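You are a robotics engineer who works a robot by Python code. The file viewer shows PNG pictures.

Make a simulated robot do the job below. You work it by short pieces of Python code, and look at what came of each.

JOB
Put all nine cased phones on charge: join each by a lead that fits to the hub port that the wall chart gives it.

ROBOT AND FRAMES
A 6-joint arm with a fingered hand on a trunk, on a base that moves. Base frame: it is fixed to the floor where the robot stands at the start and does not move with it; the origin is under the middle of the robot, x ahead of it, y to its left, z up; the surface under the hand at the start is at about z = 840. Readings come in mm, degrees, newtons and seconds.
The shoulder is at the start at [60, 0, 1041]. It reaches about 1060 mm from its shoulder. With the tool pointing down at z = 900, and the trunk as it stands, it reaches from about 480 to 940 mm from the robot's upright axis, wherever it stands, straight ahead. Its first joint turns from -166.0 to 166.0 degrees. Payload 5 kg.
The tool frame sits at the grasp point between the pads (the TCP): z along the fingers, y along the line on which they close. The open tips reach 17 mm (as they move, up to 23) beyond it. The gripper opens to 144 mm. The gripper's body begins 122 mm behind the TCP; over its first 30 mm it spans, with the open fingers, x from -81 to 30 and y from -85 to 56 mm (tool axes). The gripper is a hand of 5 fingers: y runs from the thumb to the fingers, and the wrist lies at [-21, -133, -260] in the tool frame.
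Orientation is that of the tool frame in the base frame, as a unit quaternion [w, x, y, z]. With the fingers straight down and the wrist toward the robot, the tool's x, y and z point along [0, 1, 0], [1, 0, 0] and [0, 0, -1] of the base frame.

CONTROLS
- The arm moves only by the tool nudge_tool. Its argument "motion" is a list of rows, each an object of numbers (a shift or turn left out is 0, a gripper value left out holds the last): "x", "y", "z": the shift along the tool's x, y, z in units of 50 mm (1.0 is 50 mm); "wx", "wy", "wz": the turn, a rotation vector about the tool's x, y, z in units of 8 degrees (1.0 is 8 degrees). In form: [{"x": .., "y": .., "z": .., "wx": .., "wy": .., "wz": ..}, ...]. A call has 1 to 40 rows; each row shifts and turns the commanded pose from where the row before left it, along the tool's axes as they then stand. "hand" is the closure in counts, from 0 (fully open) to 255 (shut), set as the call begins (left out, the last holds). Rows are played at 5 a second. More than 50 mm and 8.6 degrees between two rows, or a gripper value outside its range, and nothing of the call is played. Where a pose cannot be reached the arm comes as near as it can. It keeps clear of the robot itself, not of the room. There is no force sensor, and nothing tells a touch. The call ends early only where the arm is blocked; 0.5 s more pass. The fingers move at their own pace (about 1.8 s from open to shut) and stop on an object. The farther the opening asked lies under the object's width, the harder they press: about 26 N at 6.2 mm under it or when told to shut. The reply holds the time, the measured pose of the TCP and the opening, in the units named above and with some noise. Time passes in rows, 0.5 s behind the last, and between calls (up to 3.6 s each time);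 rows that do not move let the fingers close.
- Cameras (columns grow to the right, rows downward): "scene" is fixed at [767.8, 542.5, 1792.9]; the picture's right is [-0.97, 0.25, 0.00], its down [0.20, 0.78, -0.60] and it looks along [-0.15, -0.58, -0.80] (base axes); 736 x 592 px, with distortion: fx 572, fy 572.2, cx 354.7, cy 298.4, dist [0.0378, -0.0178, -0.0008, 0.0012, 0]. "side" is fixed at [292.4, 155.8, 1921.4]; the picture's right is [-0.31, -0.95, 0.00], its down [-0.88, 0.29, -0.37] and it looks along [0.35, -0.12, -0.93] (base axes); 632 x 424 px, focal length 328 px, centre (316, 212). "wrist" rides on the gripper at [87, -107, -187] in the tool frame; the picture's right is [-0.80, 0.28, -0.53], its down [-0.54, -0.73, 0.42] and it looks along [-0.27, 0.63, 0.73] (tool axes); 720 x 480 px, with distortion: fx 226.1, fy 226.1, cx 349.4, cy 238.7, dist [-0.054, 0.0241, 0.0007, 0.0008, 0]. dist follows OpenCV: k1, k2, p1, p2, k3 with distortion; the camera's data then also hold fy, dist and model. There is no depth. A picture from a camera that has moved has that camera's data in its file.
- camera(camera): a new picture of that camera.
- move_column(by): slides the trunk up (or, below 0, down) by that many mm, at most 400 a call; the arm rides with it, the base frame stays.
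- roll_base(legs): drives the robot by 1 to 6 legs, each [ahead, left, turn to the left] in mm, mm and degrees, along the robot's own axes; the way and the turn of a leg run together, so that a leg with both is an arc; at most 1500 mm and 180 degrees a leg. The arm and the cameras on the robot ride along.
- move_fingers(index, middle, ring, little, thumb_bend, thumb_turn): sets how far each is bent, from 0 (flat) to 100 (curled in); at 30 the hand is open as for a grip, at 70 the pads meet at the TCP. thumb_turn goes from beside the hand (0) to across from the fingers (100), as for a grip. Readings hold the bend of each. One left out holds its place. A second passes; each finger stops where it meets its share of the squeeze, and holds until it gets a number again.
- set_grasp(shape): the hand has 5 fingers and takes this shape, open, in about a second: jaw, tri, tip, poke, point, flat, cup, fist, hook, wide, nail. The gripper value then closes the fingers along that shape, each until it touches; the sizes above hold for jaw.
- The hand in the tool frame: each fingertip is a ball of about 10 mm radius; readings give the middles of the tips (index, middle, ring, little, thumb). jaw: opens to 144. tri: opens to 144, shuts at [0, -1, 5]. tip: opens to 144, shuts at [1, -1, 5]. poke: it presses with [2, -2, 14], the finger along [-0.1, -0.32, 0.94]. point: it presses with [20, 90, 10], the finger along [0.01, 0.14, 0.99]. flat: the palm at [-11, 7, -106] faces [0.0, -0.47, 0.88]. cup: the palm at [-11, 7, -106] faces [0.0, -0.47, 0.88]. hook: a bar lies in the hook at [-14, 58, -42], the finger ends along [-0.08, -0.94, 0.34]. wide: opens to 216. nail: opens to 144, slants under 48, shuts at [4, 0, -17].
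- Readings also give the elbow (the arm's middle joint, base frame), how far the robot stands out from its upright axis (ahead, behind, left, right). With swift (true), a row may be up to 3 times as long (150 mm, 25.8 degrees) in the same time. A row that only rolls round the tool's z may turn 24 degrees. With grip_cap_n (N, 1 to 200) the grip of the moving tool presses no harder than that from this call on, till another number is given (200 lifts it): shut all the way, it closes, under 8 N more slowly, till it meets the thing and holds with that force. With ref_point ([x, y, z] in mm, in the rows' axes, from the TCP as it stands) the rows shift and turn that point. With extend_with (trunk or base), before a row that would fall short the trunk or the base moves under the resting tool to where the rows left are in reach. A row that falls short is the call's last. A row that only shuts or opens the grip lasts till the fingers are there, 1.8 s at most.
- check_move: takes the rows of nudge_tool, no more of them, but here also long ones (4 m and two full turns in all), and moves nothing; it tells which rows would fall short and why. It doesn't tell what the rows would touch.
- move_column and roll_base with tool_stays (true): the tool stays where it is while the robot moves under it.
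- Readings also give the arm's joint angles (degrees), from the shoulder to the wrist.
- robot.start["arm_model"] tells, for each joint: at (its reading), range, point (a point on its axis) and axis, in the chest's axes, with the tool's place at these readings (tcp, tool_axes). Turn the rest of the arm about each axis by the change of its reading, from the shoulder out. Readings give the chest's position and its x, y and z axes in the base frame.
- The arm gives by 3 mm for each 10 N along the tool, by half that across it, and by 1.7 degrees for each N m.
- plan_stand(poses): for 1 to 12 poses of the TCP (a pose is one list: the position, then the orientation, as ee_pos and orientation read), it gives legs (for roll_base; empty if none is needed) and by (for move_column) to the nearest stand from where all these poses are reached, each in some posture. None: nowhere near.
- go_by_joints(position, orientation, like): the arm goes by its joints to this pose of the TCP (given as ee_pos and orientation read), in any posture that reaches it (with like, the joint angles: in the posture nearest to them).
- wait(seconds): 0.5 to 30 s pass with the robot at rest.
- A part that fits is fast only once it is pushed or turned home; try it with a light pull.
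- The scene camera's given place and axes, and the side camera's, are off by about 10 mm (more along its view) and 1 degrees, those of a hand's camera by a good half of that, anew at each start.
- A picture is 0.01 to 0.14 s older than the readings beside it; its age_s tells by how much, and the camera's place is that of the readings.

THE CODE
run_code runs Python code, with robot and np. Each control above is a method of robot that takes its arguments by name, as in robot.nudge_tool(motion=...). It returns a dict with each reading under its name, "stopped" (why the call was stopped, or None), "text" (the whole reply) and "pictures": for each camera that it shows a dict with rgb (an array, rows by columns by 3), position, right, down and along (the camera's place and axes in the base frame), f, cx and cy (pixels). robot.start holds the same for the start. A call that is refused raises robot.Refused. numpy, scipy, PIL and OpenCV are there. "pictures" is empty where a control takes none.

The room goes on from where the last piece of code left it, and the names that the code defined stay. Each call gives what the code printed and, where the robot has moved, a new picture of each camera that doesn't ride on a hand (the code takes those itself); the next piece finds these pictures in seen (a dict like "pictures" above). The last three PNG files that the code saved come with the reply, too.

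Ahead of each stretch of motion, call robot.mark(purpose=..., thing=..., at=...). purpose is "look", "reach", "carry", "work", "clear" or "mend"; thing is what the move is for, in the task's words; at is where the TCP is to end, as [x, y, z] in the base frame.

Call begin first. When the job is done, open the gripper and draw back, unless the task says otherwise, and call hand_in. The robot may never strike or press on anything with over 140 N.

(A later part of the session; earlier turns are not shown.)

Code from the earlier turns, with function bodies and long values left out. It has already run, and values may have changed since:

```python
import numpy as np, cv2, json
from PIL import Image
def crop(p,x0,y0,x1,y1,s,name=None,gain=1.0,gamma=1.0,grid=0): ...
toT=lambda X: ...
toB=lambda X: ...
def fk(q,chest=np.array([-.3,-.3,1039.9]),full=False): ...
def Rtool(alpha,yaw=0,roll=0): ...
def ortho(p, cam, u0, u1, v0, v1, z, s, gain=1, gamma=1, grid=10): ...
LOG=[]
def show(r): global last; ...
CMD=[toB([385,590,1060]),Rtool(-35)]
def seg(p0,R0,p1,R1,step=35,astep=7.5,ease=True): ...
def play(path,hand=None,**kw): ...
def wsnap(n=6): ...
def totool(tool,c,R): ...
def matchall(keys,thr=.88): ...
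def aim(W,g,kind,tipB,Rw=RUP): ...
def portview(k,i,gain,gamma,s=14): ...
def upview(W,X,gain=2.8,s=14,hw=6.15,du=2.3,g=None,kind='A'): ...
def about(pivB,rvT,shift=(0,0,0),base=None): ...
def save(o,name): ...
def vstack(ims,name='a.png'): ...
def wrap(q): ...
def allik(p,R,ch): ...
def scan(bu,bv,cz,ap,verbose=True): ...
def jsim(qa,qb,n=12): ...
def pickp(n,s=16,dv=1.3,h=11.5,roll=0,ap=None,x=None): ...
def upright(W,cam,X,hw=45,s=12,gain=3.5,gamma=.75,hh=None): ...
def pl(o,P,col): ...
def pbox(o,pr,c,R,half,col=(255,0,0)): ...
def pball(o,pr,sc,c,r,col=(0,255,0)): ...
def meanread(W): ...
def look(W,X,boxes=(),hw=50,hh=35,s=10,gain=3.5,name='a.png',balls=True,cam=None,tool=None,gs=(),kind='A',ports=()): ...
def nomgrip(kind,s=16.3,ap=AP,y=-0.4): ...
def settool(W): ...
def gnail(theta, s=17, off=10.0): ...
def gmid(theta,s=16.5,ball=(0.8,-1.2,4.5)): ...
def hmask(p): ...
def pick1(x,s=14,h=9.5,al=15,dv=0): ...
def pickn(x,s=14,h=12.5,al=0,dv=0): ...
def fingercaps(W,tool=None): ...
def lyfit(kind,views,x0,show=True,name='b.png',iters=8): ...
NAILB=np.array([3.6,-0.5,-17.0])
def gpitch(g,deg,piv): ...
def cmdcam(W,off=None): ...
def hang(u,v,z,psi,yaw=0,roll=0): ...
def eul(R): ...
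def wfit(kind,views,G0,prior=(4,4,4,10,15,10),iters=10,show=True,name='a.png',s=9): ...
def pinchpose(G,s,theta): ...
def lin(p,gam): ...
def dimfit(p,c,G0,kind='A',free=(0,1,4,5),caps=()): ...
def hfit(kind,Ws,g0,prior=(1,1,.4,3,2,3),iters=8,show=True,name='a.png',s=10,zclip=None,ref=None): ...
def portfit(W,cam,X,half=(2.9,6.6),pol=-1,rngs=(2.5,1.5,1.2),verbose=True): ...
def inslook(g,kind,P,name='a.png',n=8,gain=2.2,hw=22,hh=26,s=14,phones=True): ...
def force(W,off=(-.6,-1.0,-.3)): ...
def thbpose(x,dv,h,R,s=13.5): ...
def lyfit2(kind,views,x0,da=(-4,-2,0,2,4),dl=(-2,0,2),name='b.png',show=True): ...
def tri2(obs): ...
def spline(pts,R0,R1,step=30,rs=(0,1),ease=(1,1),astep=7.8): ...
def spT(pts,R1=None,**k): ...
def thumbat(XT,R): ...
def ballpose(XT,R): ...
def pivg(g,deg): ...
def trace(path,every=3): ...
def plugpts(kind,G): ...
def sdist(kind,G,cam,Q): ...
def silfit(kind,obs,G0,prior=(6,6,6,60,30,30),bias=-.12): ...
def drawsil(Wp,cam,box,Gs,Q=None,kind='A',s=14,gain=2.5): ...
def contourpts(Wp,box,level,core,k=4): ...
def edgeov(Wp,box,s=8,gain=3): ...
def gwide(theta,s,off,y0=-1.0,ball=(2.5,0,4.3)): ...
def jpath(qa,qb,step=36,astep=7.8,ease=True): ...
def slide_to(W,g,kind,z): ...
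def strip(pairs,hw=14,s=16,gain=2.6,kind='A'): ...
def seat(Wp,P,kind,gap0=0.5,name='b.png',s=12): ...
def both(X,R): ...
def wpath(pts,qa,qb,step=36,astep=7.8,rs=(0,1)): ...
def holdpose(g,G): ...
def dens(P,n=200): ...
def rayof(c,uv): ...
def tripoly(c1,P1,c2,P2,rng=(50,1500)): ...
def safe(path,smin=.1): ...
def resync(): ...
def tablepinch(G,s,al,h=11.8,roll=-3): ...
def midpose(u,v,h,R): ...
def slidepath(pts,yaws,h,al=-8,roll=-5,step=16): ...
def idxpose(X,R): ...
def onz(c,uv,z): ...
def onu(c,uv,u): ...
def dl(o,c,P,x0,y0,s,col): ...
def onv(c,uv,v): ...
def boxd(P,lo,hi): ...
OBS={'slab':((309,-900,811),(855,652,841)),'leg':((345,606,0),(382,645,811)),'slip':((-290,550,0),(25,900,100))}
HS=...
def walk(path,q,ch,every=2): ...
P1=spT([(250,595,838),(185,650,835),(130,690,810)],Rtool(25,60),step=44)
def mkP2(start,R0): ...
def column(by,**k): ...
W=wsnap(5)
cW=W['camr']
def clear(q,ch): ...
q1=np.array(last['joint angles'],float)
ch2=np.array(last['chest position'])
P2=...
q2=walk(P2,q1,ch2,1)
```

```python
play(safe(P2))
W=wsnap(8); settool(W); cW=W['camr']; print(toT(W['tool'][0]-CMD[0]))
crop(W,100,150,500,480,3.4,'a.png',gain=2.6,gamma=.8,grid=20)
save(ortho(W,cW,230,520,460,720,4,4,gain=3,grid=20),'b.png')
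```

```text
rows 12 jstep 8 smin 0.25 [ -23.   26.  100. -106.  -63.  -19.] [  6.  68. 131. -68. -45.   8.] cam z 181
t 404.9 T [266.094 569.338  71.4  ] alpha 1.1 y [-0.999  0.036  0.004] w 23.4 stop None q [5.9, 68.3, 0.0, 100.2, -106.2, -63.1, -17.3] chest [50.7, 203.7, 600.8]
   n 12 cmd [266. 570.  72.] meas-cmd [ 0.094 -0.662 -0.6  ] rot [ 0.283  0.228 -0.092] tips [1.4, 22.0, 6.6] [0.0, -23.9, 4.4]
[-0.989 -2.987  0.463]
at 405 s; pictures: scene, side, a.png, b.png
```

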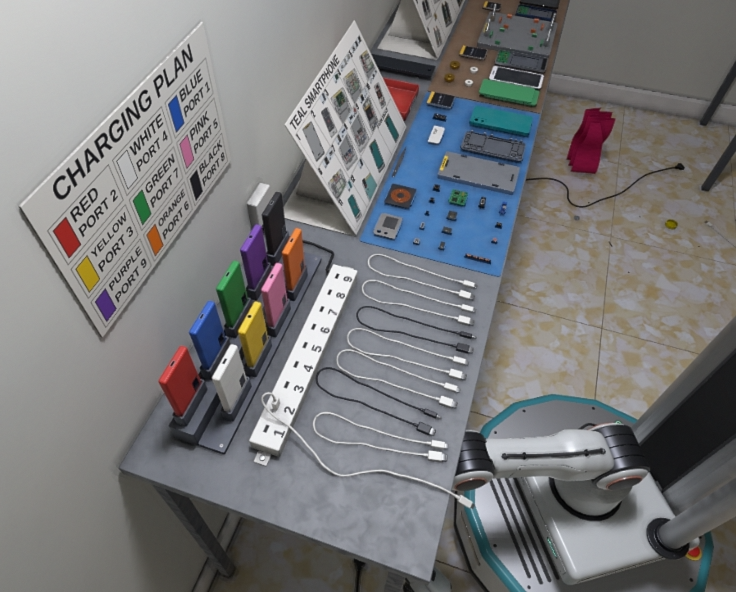

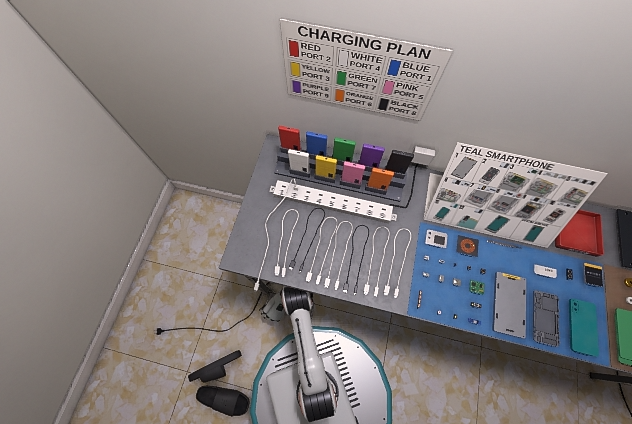

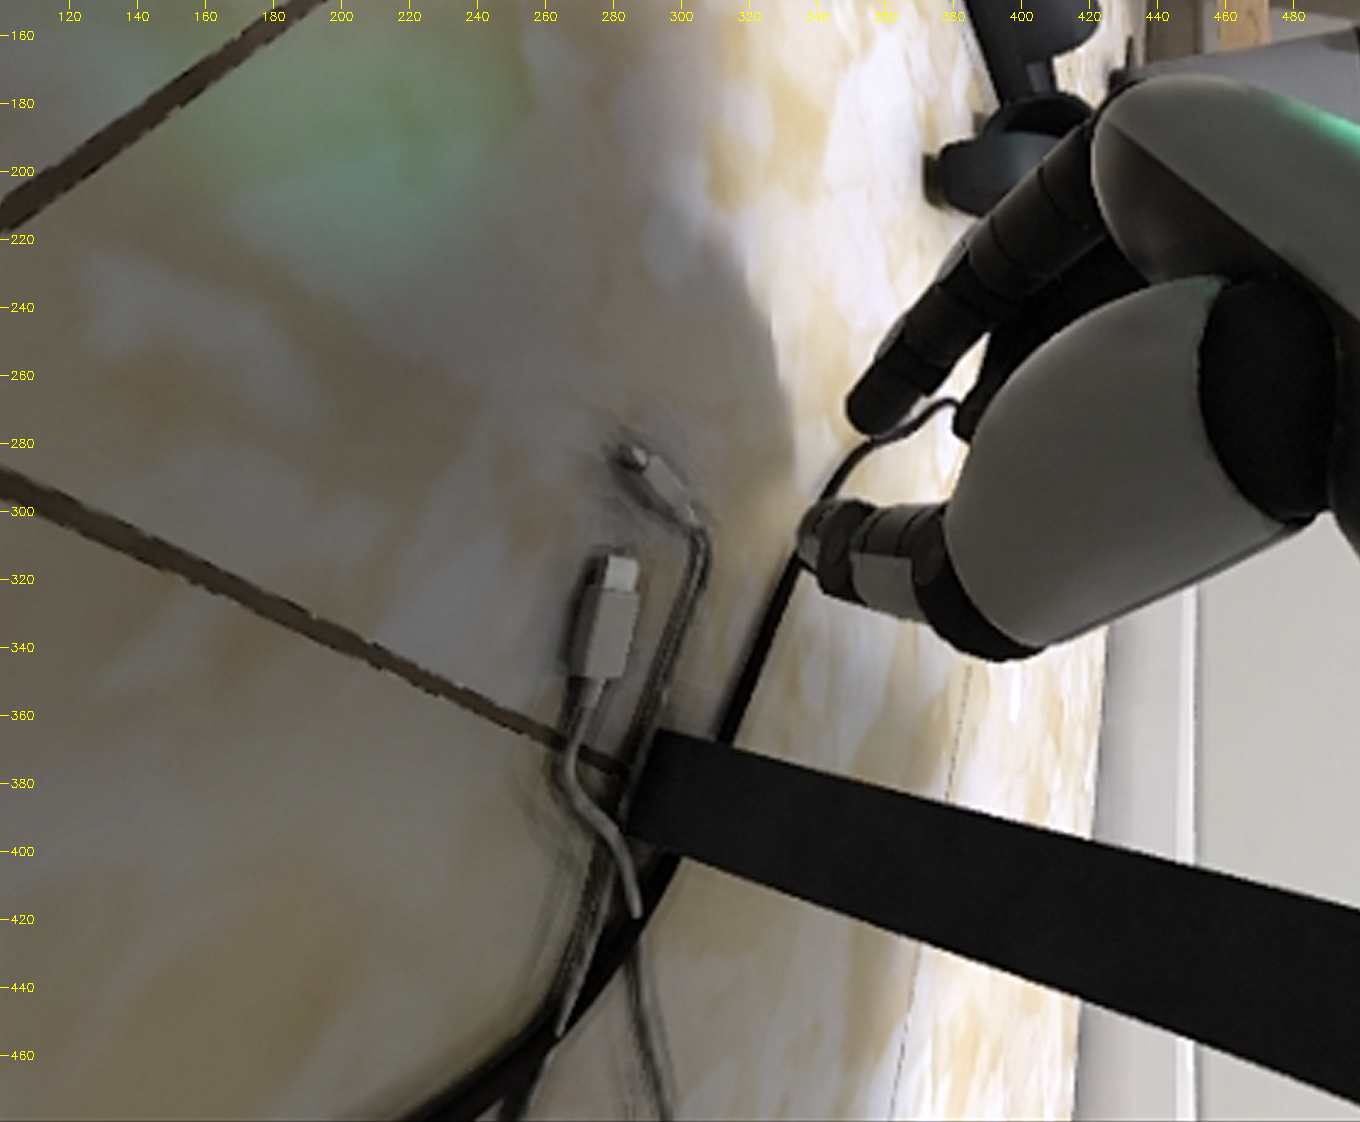

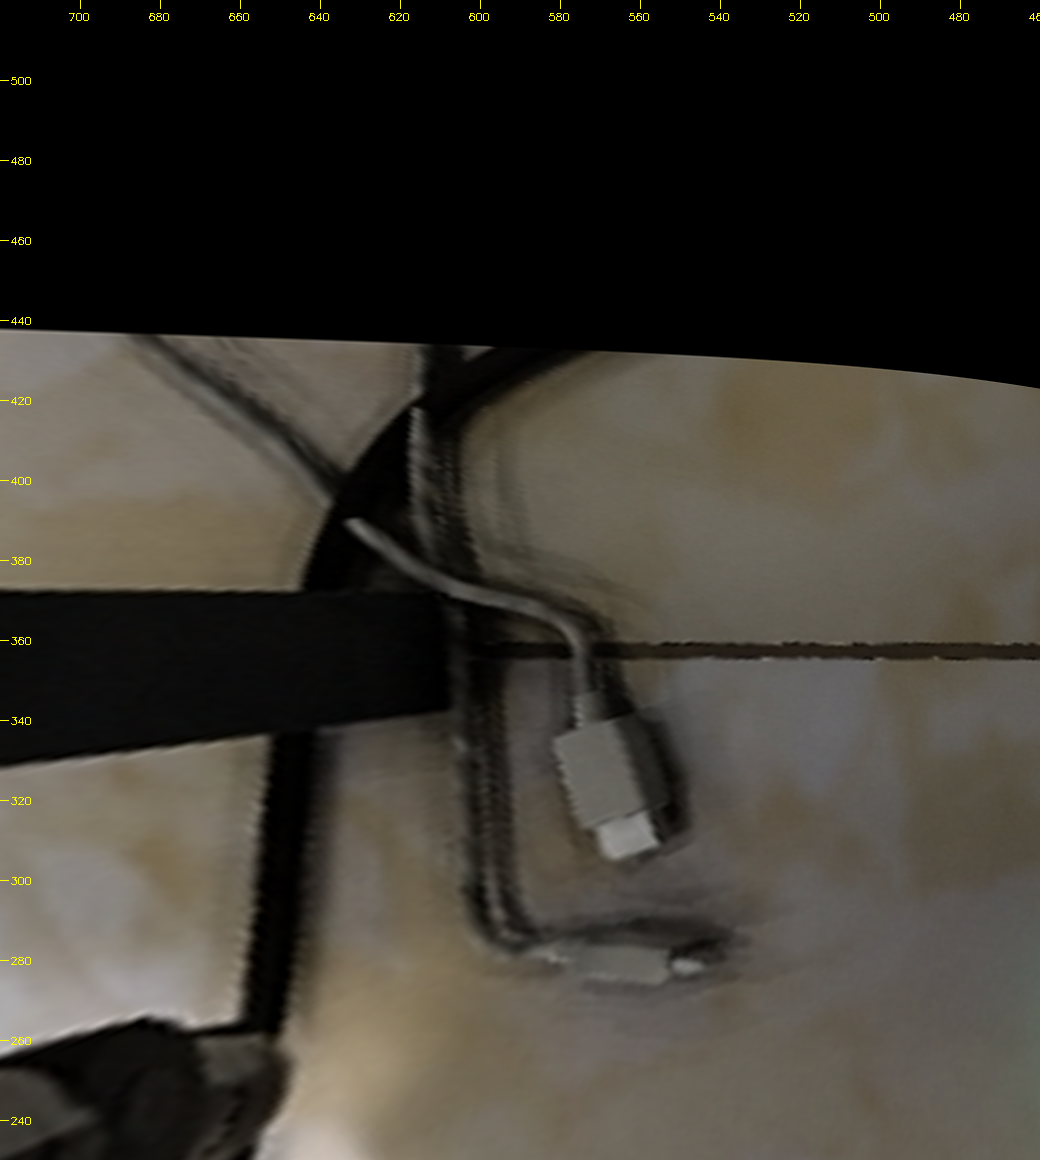

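```python
W=wsnap(16); settool(W); cW=W['camr']; print(toT(cW.pos))
for k,rl in enumerate((0,45,90,-45)):
    zc=3.25*abs(np.cos(np.radians(rl)))+6*abs(np.sin(np.radians(rl)))
    X=onz(cW,(296,292),zc+1)
    Gx=wfit('C',[(W,cW)],hang(X[0],X[1],zc,0,88,rl),prior=(4,4,.7,5,10,15),iters=14,name='t%d.png'%k,s=10); globals()['Gx%d'%k]=Gx
vstack([np.array(Image.open('t%d.png'%k)) for k in range(4)],'a.png'); o=crop(W,270,270,320,320,20,gain=1,grid=10).astype(float); save(np.clip((o-50)*3.5,0,255).astype(np.uint8),'c.png')
```

```text
[370.634 385.005 177.714]
wfit C c [279.432 565.8     3.145] psi,yaw,roll [ 4.623 78.96  -2.272] cost 1.38 sd [0.259 0.17  0.271 0.975 0.935 0.62 ]
wfit C c [281.824 560.436   6.072] psi,yaw,roll [ 6.077 82.07  37.065] cost 1.46 sd [0.238 0.102 0.205 1.189 0.953 0.393]
wfit C c [282.353 562.608   7.239] psi,yaw,roll [24.087 75.827 95.671] cost 1.47 sd [0.285 0.258 0.136 1.07  0.672 1.083]
wfit C c [280.606 565.711   6.147] psi,yaw,roll [  6.009  84.117 -51.958] cost 1.16 sd [0.258 0.272 0.089 0.558 0.311 1.086]
at 405 s; pictures: t3.png, a.png, c.png
```

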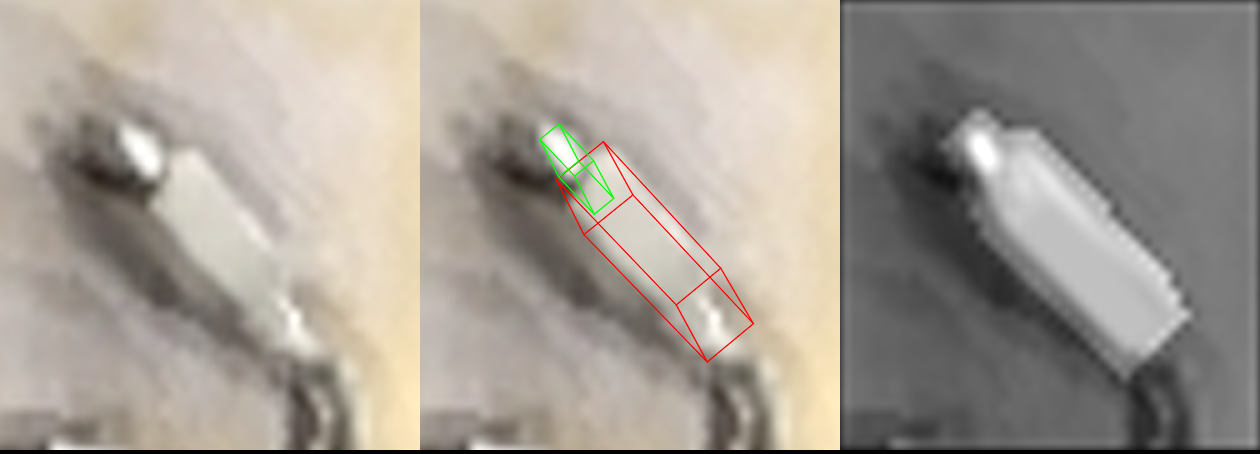

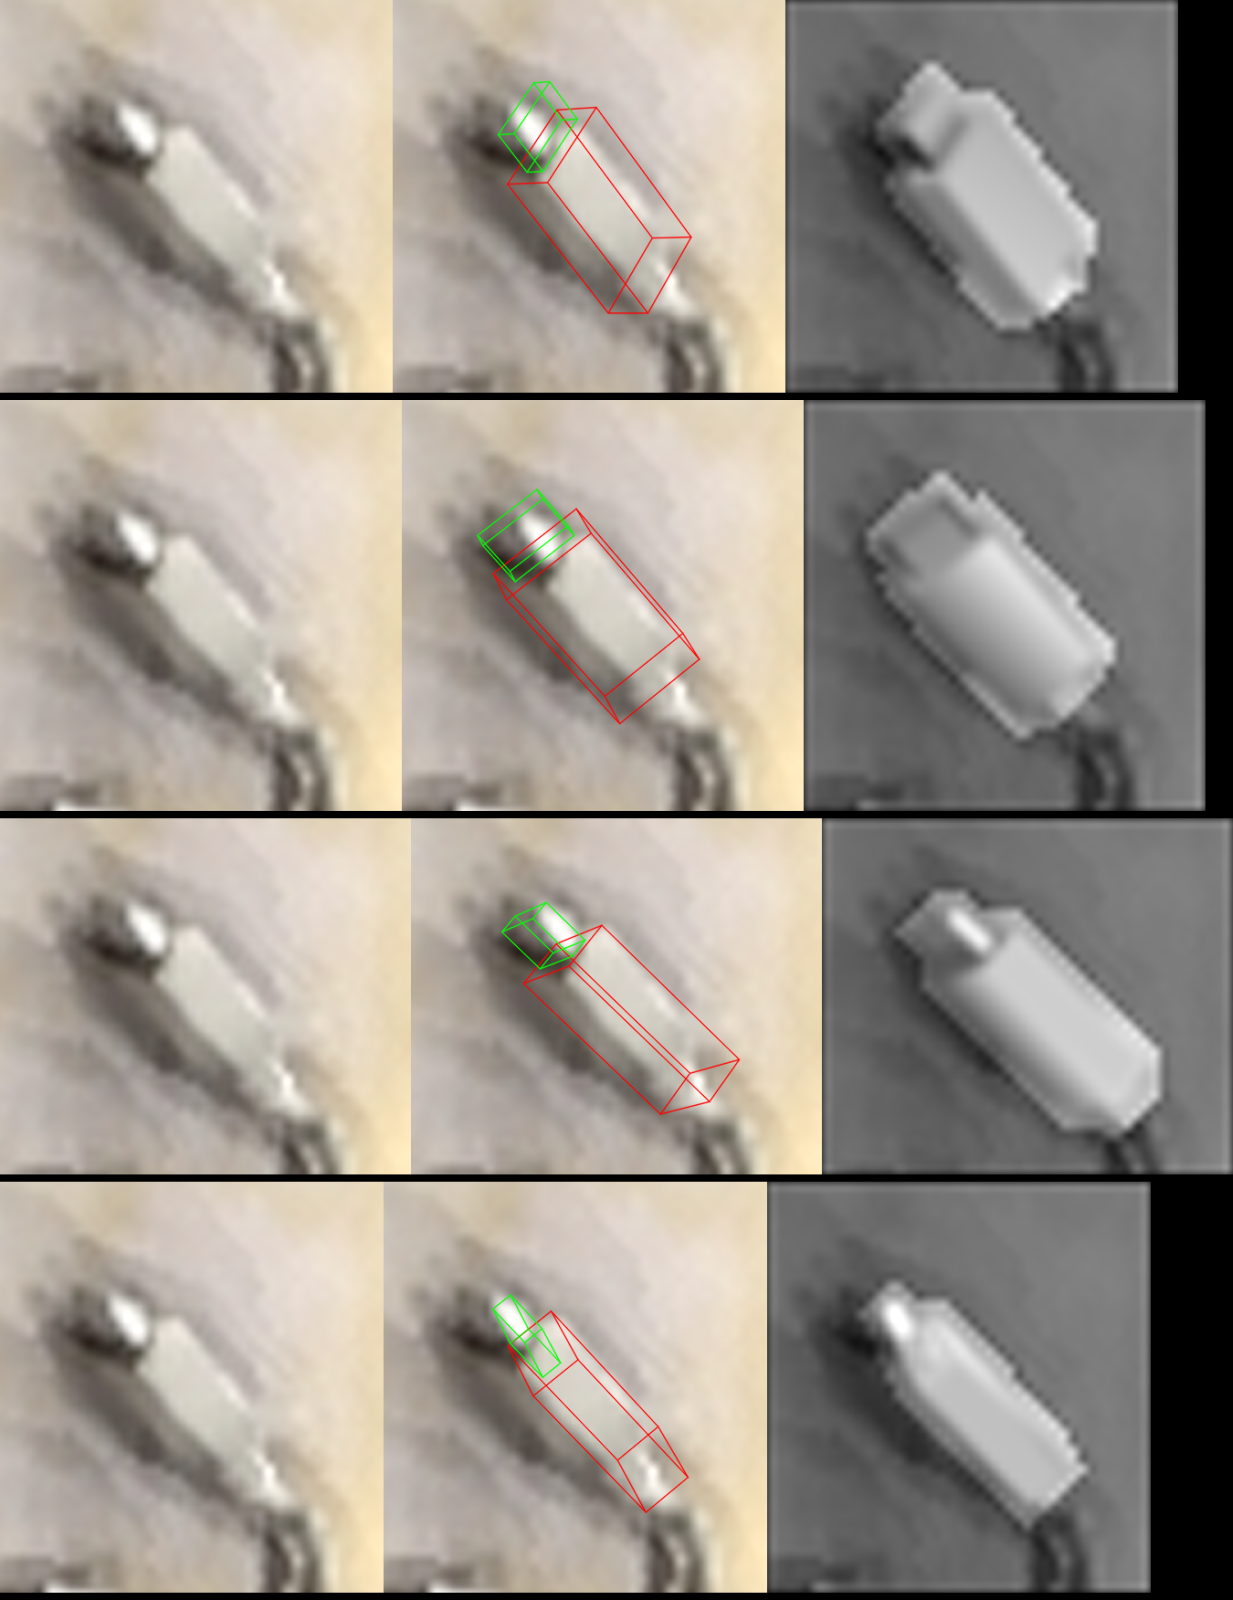

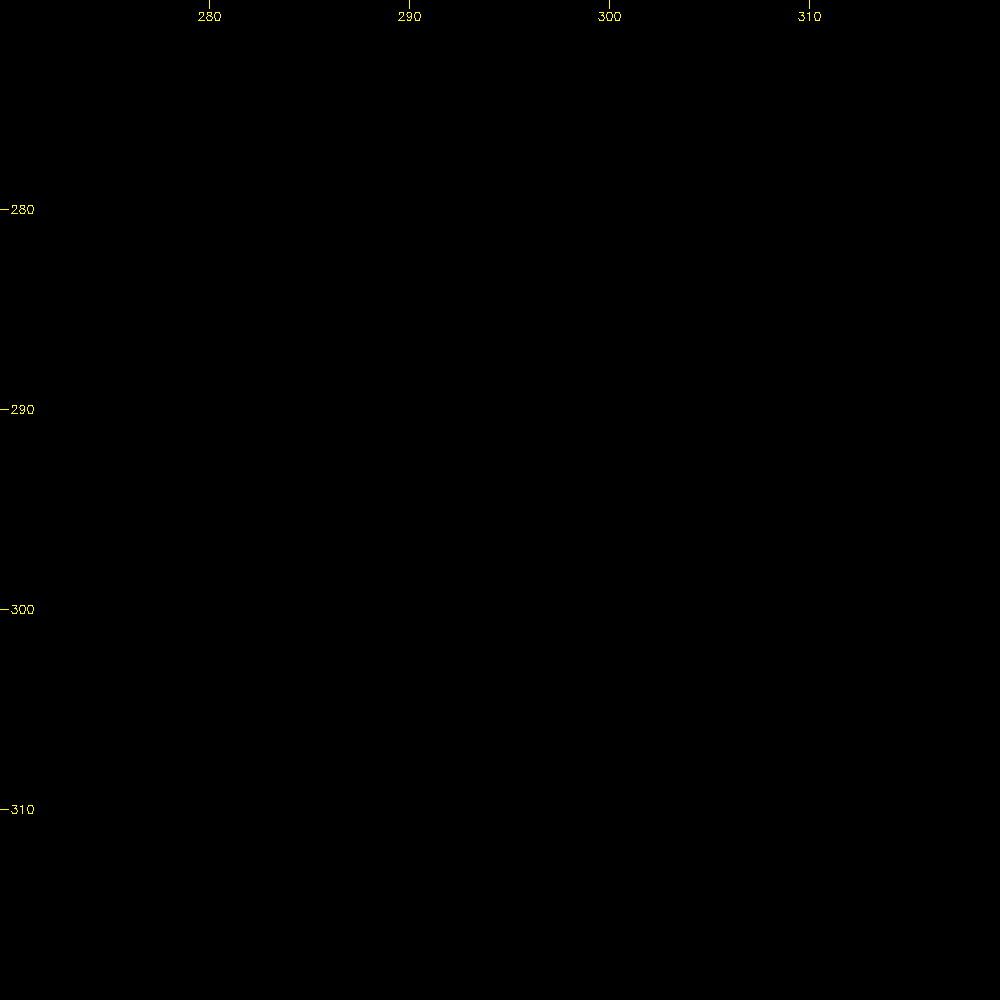

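```python
print(onz(cW,(290.3,286.8),12),onz(cW,(301.2,298),12))
Xa=onz(cW,(290.3,286.8),12); Xb=onz(cW,(301.2,298),12); c=(Xa+Xb)/2; yw=np.degrees(np.arctan2(*(Xb-Xa)[1::-1])); print(c,yw)
GC=hang(c[0],c[1],6,0,yw,90)
R1=Rtool(30,yw,-3); offF=W['tool'][0]-CMD[0]
pF=toB([c[0]-1,c[1]-1,11.5])-R1@np.array([.7,-1,5.])-offF
robot.mark(purpose='reach',thing="lead 1's phone plug on the floor",at=pF.tolist())
path=seg(CMD[0],CMD[1],pF+[0,0,20],R1,18); walk(path+[(pF,R1)],last['joint angles'],np.array(last['chest position']),0); play(safe(path),229)
W=wsnap(10); settool(W); cW=W['camr']; print(toT(W['tool'][0]-CMD[0]))
look(W,GC[0],hw=45,hh=35,s=9,gain=4.5,name='b.png',gs=[totool(W['tool'],*GC)],tool=W['tool'],kind='C');
```

```text
[283.265 545.971  12.   ] [283.965 568.401  12.   ]
[283.615 557.186  12.   ] 88.21140952744969
  min {'slab': 51, 'leg': 49, 'slip': 174, 'base': 88, 'floor': 18}
   rows 4 jstep 1 smin 0.32 [   6.   69.   97. -110.  -62.  -17.] [   6.   72.  100. -107.  -58.  -17.] cam z 160
t 406.8 T [281.89  558.355  35.5  ] alpha 4.0 y [-0.998  0.031 -0.051] w 13.0 stop None q [5.9, 72.1, 0.0, 96.4, -109.7, -58.2, -17.3] chest [50.7, 203.7, 600.8]
   n 4 cmd [282.302 557.32   35.658] meas-cmd [-0.412  1.035 -0.158] rot [0.182 0.07  0.001] tips [1.4, 17.1, 6.1] [-0.1, -17.6, 4.2]
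[ 1.139 -0.925  0.545]
at 407 s; pictures: scene, side, b.png
```

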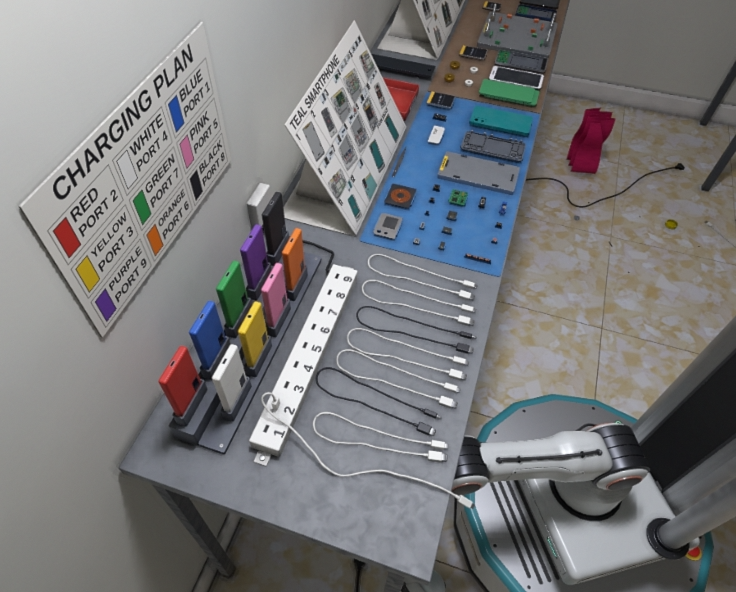

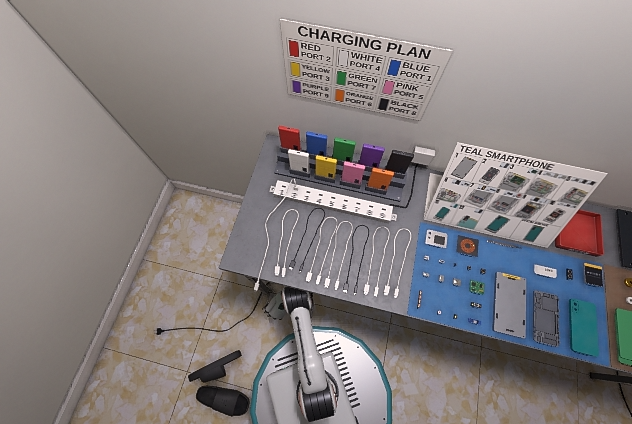

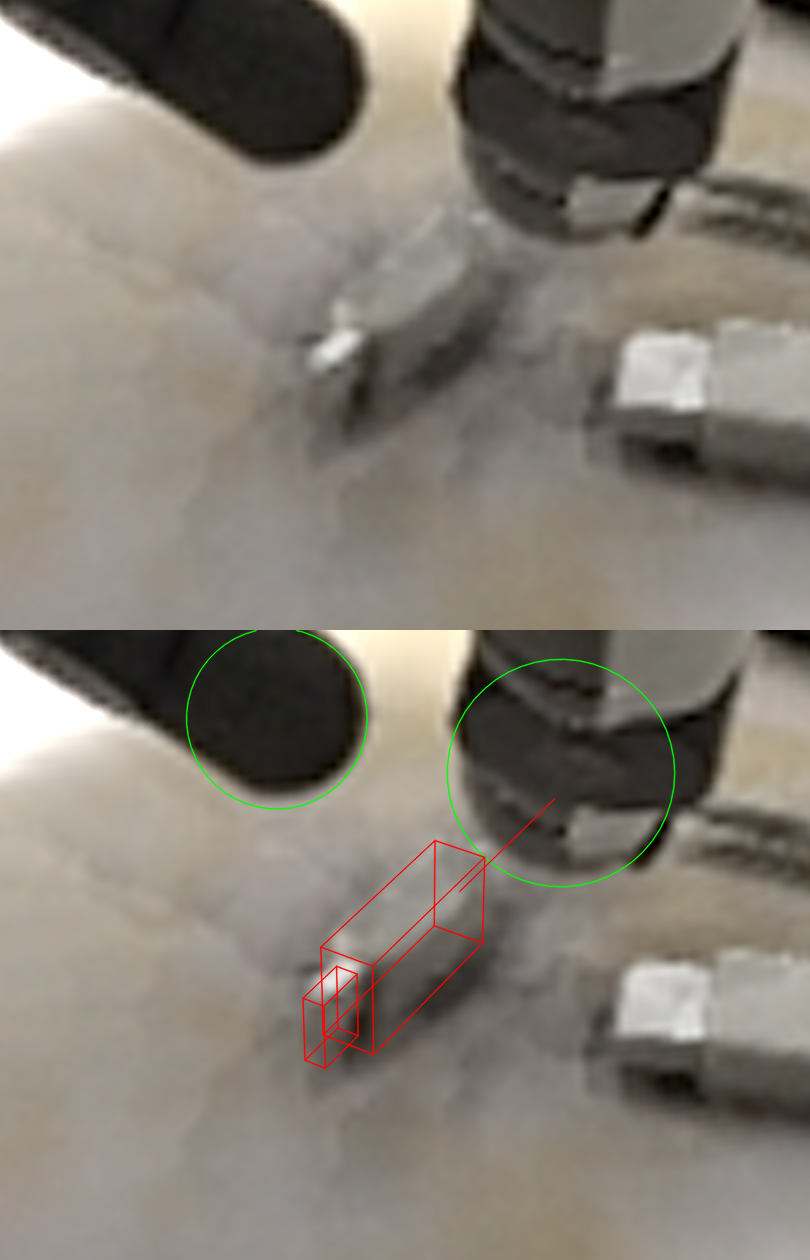

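```python
play(safe(seg(CMD[0],CMD[1],pF+toB([-.5,0,-.5]),R1,11)))
W=wsnap(6); settool(W); print(toT(W['tool'][0]-CMD[0]))
a=look(W,GC[0],hw=35,hh=28,s=9,gain=4.5,name=None,gs=[totool(W['tool'],*GC)],tool=W['tool'],kind='C'); save(a,'b.png')
```

```text
rows 3 jstep 1 smin 0.32 [   6.   73.   94. -110.  -58.  -18.] [   6.   75.   96. -110.  -58.  -18.] cam z 139
t 407.9 T [281.431 559.249  18.2  ] alpha 3.5 y [-0.999  0.029 -0.044] w 13.8 stop None q [6.0, 74.9, 0.0, 94.1, -109.3, -58.3, -17.9] chest [50.5, 203.6, 601.0]
   n 3 cmd [281.802 557.32   15.158] meas-cmd [-0.371  1.929  3.042] rot [0.422 0.44  0.163] tips [0.4, 15.7, 5.8] [-0.1, -17.6, 4.2]
[-0.41   1.395  2.588]
at 408 s; pictures: scene, side, b.png
```

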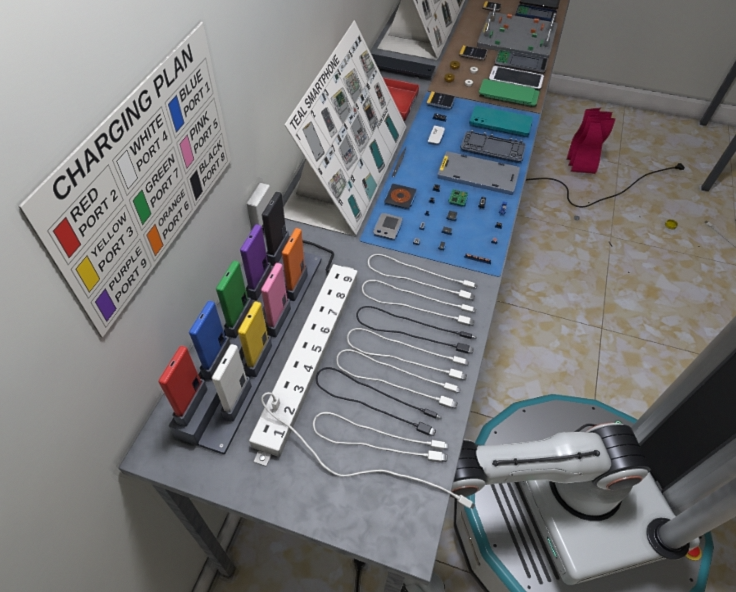

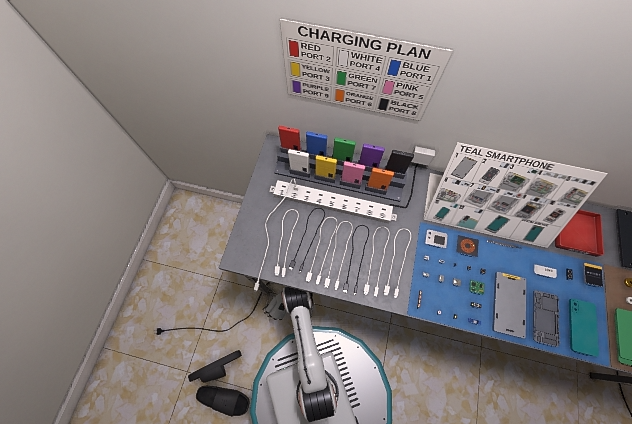

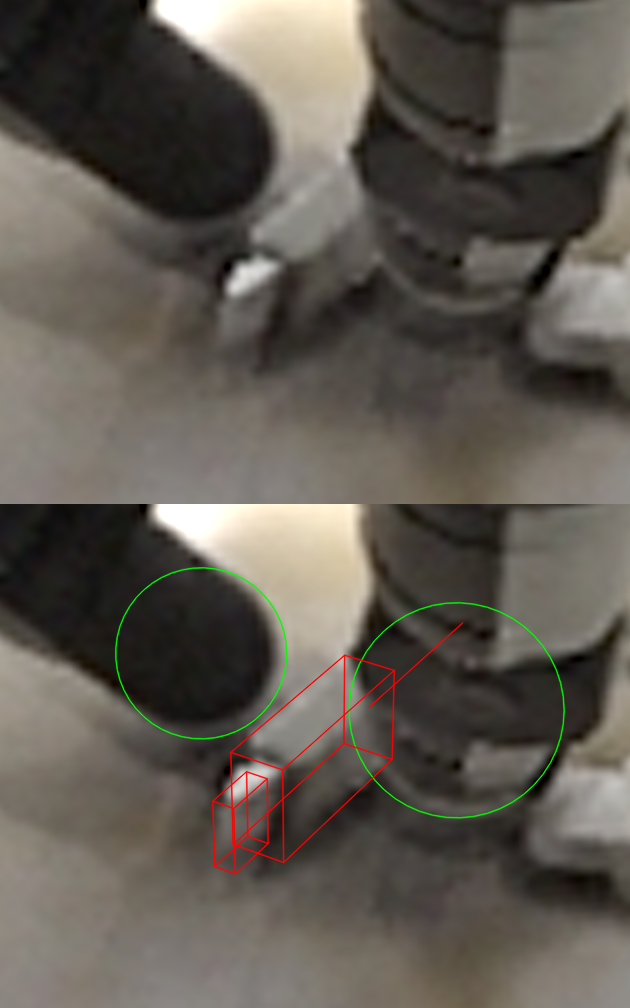

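```python
play([(CMD[0]+[0,0,1.6],CMD[1])]*3,255,grip_cap_n=12)
robot.mark(purpose='mend',thing="lead 1, lifted from the floor by its phone plug",at=toB([262,545,45]).tolist())
if last['gripper_width']>1.5:
    play(safe(seg(CMD[0],CMD[1],CMD[0]+toB([-6,-4,16]),CMD[1],8)))
W=wsnap(6); settool(W); print(toT(W['tool'][0]-CMD[0]))
a=look(W,None,hw=45,hh=35,s=9,gain=4.5,name='b.png',tool=W['tool'],kind='C')
```

```text
t 409.0 T [279.262 556.893  18.3  ] alpha 3.4 y [-0.999  0.031 -0.041] w 1.2 stop None q [6.0, 74.8, 0.0, 94.2, -109.3, -58.4, -17.8] chest [50.5, 203.6, 600.8]
   n 3 cmd [281.802 557.32   16.758] meas-cmd [-2.54  -0.426  1.542] rot [0.371 0.632 0.052] tips [0.7, 11.6, 6.6] [-0.8, -10.7, 2.1]
[-0.823  0.8    1.509]
at 409 s; pictures: scene, side, b.png
```

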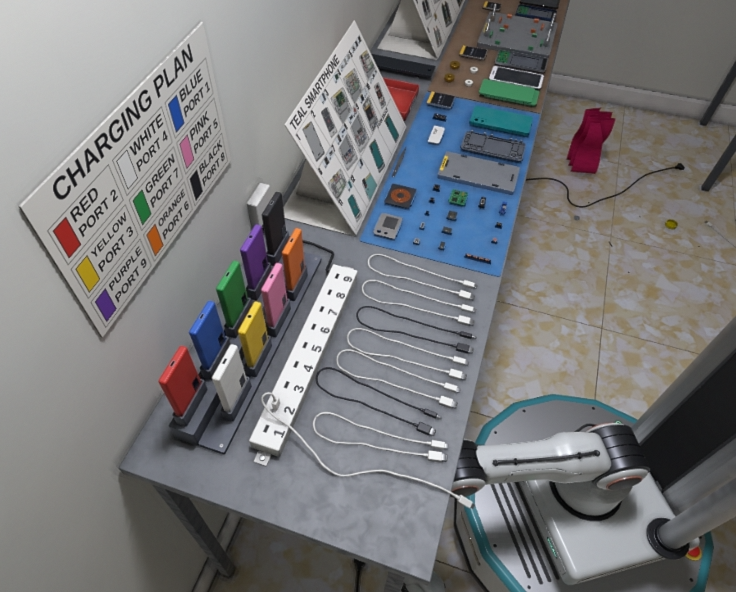

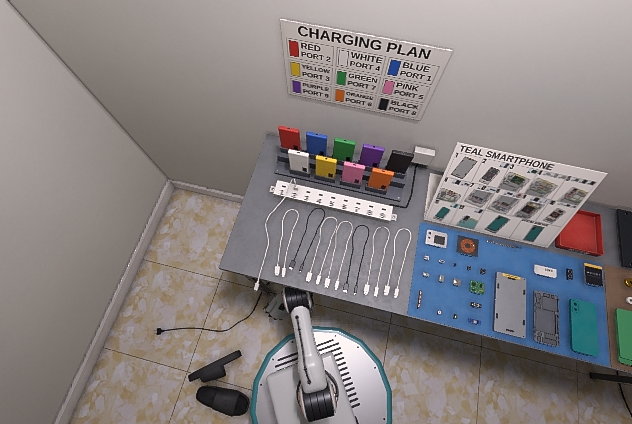

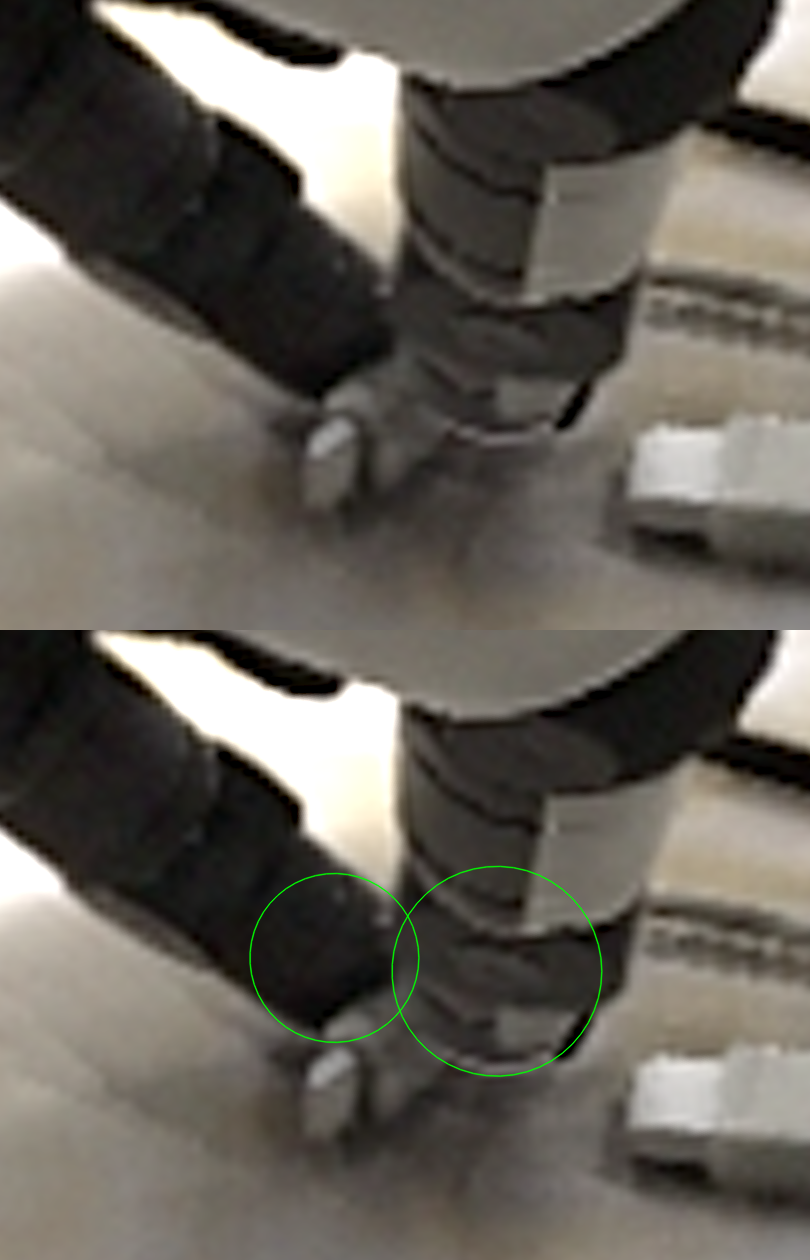

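```python
play(safe(seg(CMD[0],CMD[1],CMD[0]+toB([-12,-8,22]),CMD[1],9)))
W=wsnap(6); settool(W); print(toT(W['tool'][0]-CMD[0]))
a=look(W,None,hw=45,hh=35,s=9,gain=4.5,name='b.png',tool=W['tool'],kind='C')
```

```text
rows 4 jstep 2 smin 0.32 [   6.   71.   95. -110.  -57.  -20.] [   6.   74.  100. -109.  -57.  -18.] cam z 145
t 410.4 T [268.647 549.553  38.6  ] alpha 4.0 y [-0.998  0.029 -0.053] w 0.0 stop None q [6.1, 70.9, 0.0, 99.7, -108.7, -56.8, -20.0] chest [50.7, 203.6, 600.8]
   n 4 cmd [269.802 549.32   38.758] meas-cmd [-1.155  0.233 -0.158] rot [ 0.286 -0.025  0.139] tips [2.7, 5.8, 4.8] [-2.8, -7.1, 4.0]
[ 0.32  -0.716  0.112]
at 410 s; pictures: scene, side, b.png
```

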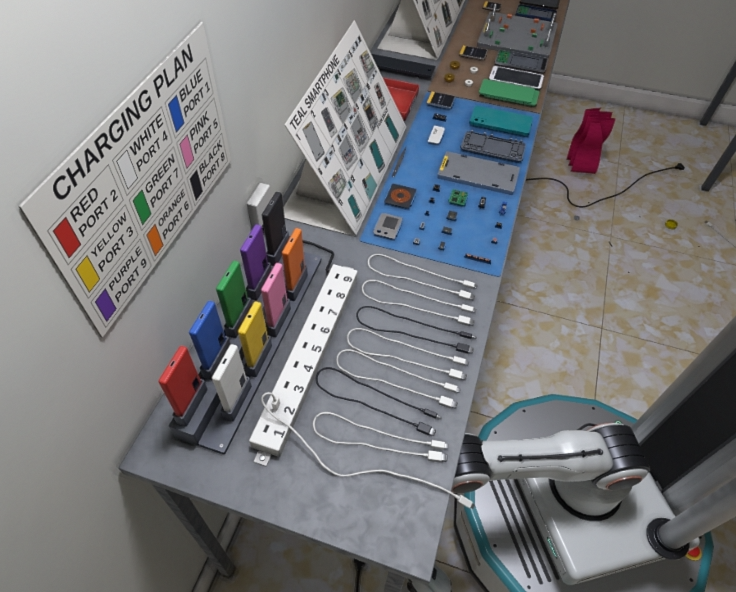

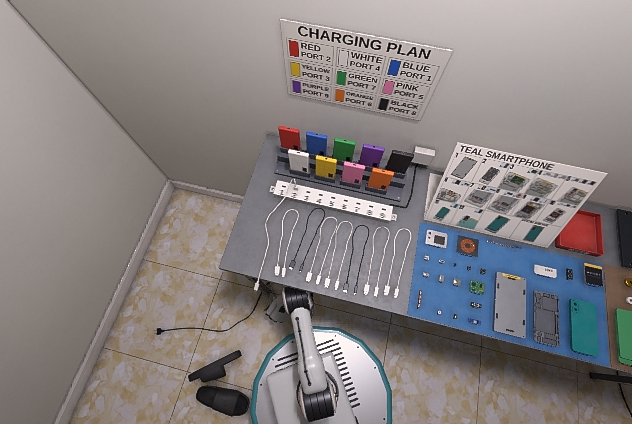

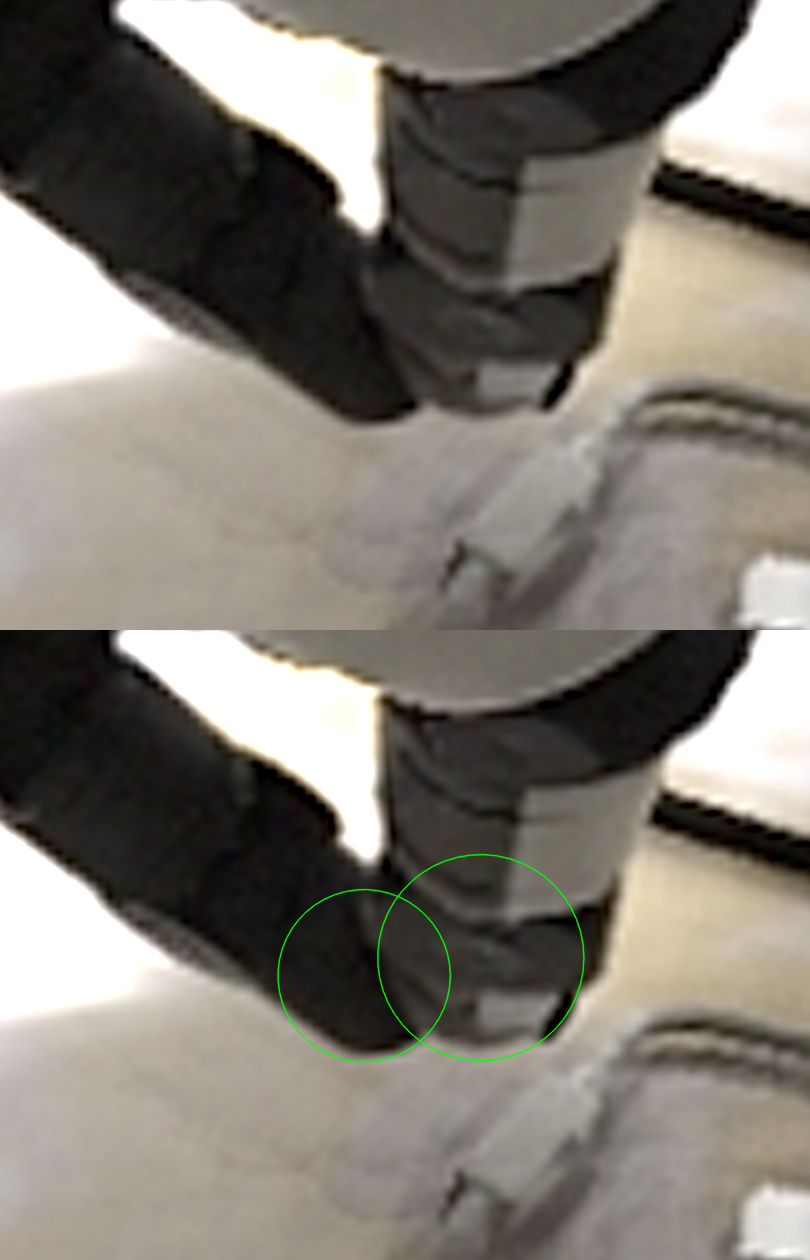

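```python
def shape(s):
    r=robot.set_grasp(shape=s); show(r); LOG[-1]['cmd']=(CMD[0].copy(),CMD[1].copy()); return r
W=wsnap(12); settool(W); cW=W['camr']
o=crop(W,315,270,365,345,14,gain=1,grid=10).astype(float); save(np.clip((o-15)*5,0,255).astype(np.uint8),'c.png')
save(ortho(W,cW,260,350,520,620,8,9,gain=4,grid=10),'b.png')
for al in (0,10,15,20,25): walk([(toB([284,552,-4]),Rtool(al,88))],last['joint angles'],np.array(last['chest position']),1)
```

```text
0 [284. 552.  -4.] [  -5.   81.   76. -134.  -66.   35.] e0.00 s0.30 st55 {'leg': -21, 'floor': 7}
  min {'slab': 127, 'leg': -21, 'slip': 189, 'base': 125, 'floor': 7}
   0 [284. 552.  -4.] [  -1.   79.   83. -127.  -61.   18.] e0.00 s0.31 st38 {'slab': 112, 'leg': 14, 'base': 115, 'floor': 5}
  min {'slab': 112, 'leg': 14, 'slip': 189, 'base': 115, 'floor': 5}
   0 [284. 552.  -4.] [   1.   78.   85. -123.  -60.    9.] e0.00 s0.31 st29 {'slab': 108, 'leg': 24, 'base': 108, 'floor': 4}
  min {'slab': 108, 'leg': 24, 'slip': 189, 'base': 108, 'floor': 4}
   0 [284. 552.  -4.] [   3.   78.   87. -119.  -60.    1.] e0.00 s0.31 st21 {'slab': 108, 'leg': 33, 'base': 102, 'floor': 3}
  min {'slab': 108, 'leg': 33, 'slip': 190, 'base': 102, 'floor': 3}
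   0 [284. 552.  -4.] [   5.   79.   88. -115.  -60.   -7.] e0.00 s0.32 st13 {'slab': 110, 'leg': 44, 'base': 96, 'floor': 2}
  min {'slab': 110, 'leg': 44, 'slip': 190, 'base': 96, 'floor': 2}
at 410 s; pictures: c.png, b.png
```

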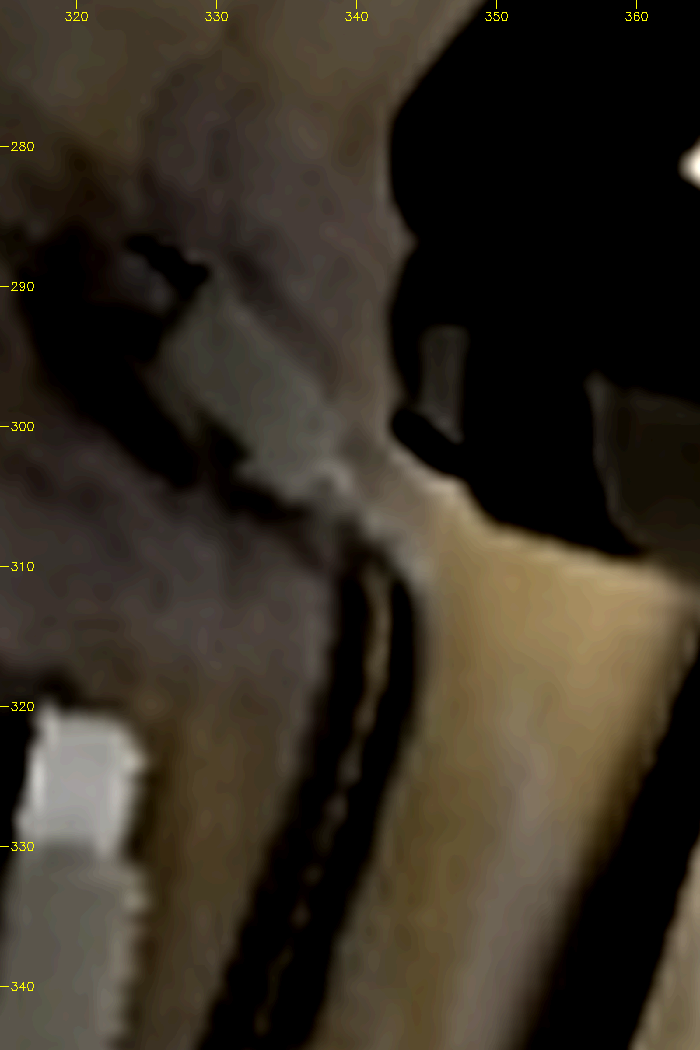

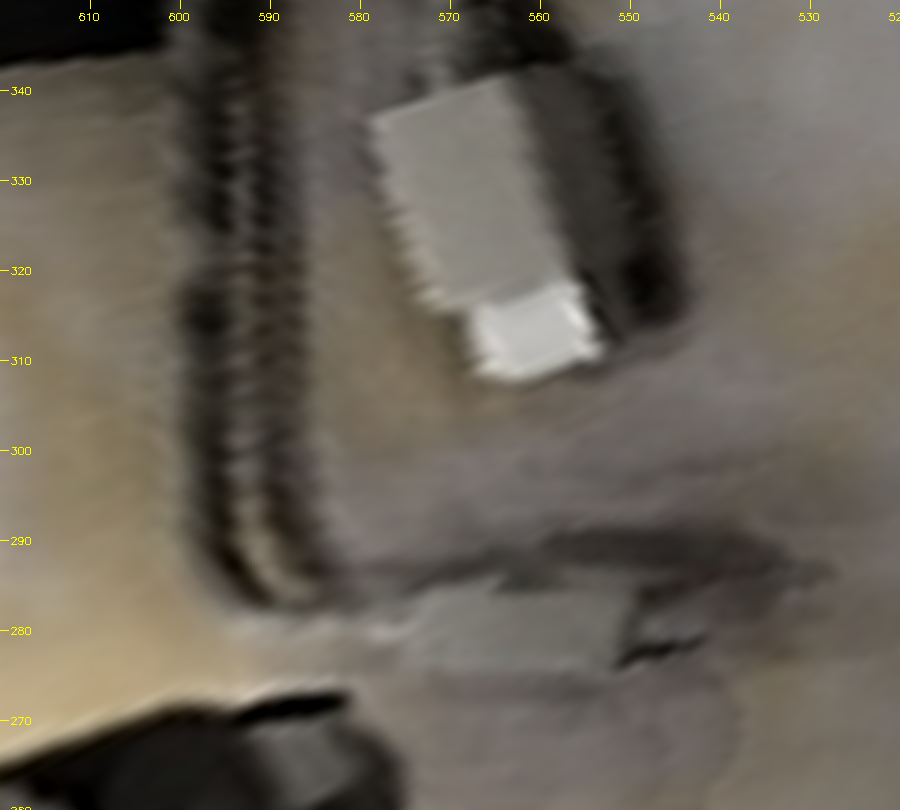

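```python
robot.mark(purpose='reach',thing="lead 1's phone plug on the floor",at=toB([282,556,-4]).tolist())
shape('nail')
R1=Rtool(13,88,0); offF=toB([0,-.6,.3]); GC=hang(282,558.5,6,0,88,80)
pF=toB([281.3,557,11])-R1@NAILB-offF
path=[tuple(CMD)]*3+seg(CMD[0],CMD[1],pF+[0,0,20],R1,9); walk(path+[(pF,R1)],last['joint angles'],np.array(last['chest position']),0); play(safe(path),223,grip_cap_n=26)
W=wsnap(10); settool(W); cW=W['camr']; print(toT(W['tool'][0]-CMD[0]))
look(W,GC[0],hw=45,hh=35,s=9,gain=4.5,name='b.png',gs=[totool(W['tool'],*GC)],tool=W['tool'],kind='C');
```

```text
t 411.3 T [269.067 549.824  39.   ] alpha 4.1 y [-0.998  0.032 -0.053] w 131.2 stop None q [6.1, 70.9, 0.0, 99.6, -108.8, -56.9, -19.8] chest [50.7, 203.7, 600.8]
  min {'slab': 62, 'leg': 12, 'slip': 175, 'base': 75, 'floor': 4}
   rows 8 jstep 9 smin 0.32 [  -1.   71.   86. -124.  -61.  -20.] [   6.   76.  100. -109.  -57.   14.] cam z 163
t 415.8 T [281.822 563.431  14.6  ] alpha 0.4 y [-0.999  0.034  0.001] w 19.0 stop None q [-1.4, 75.7, 0.0, 85.5, -124.5, -60.9, 14.6] chest [50.8, 203.8, 600.8]
   n 8 cmd [281.056 564.945  14.946] meas-cmd [ 0.766 -1.513 -0.346] rot [-0.414  0.05   0.034] tips [3.8, 20.5, -15.9] [2.9, -20.0, -18.8]
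[-0.476 -1.623  1.678]
at 416 s; pictures: scene, side, b.png
```

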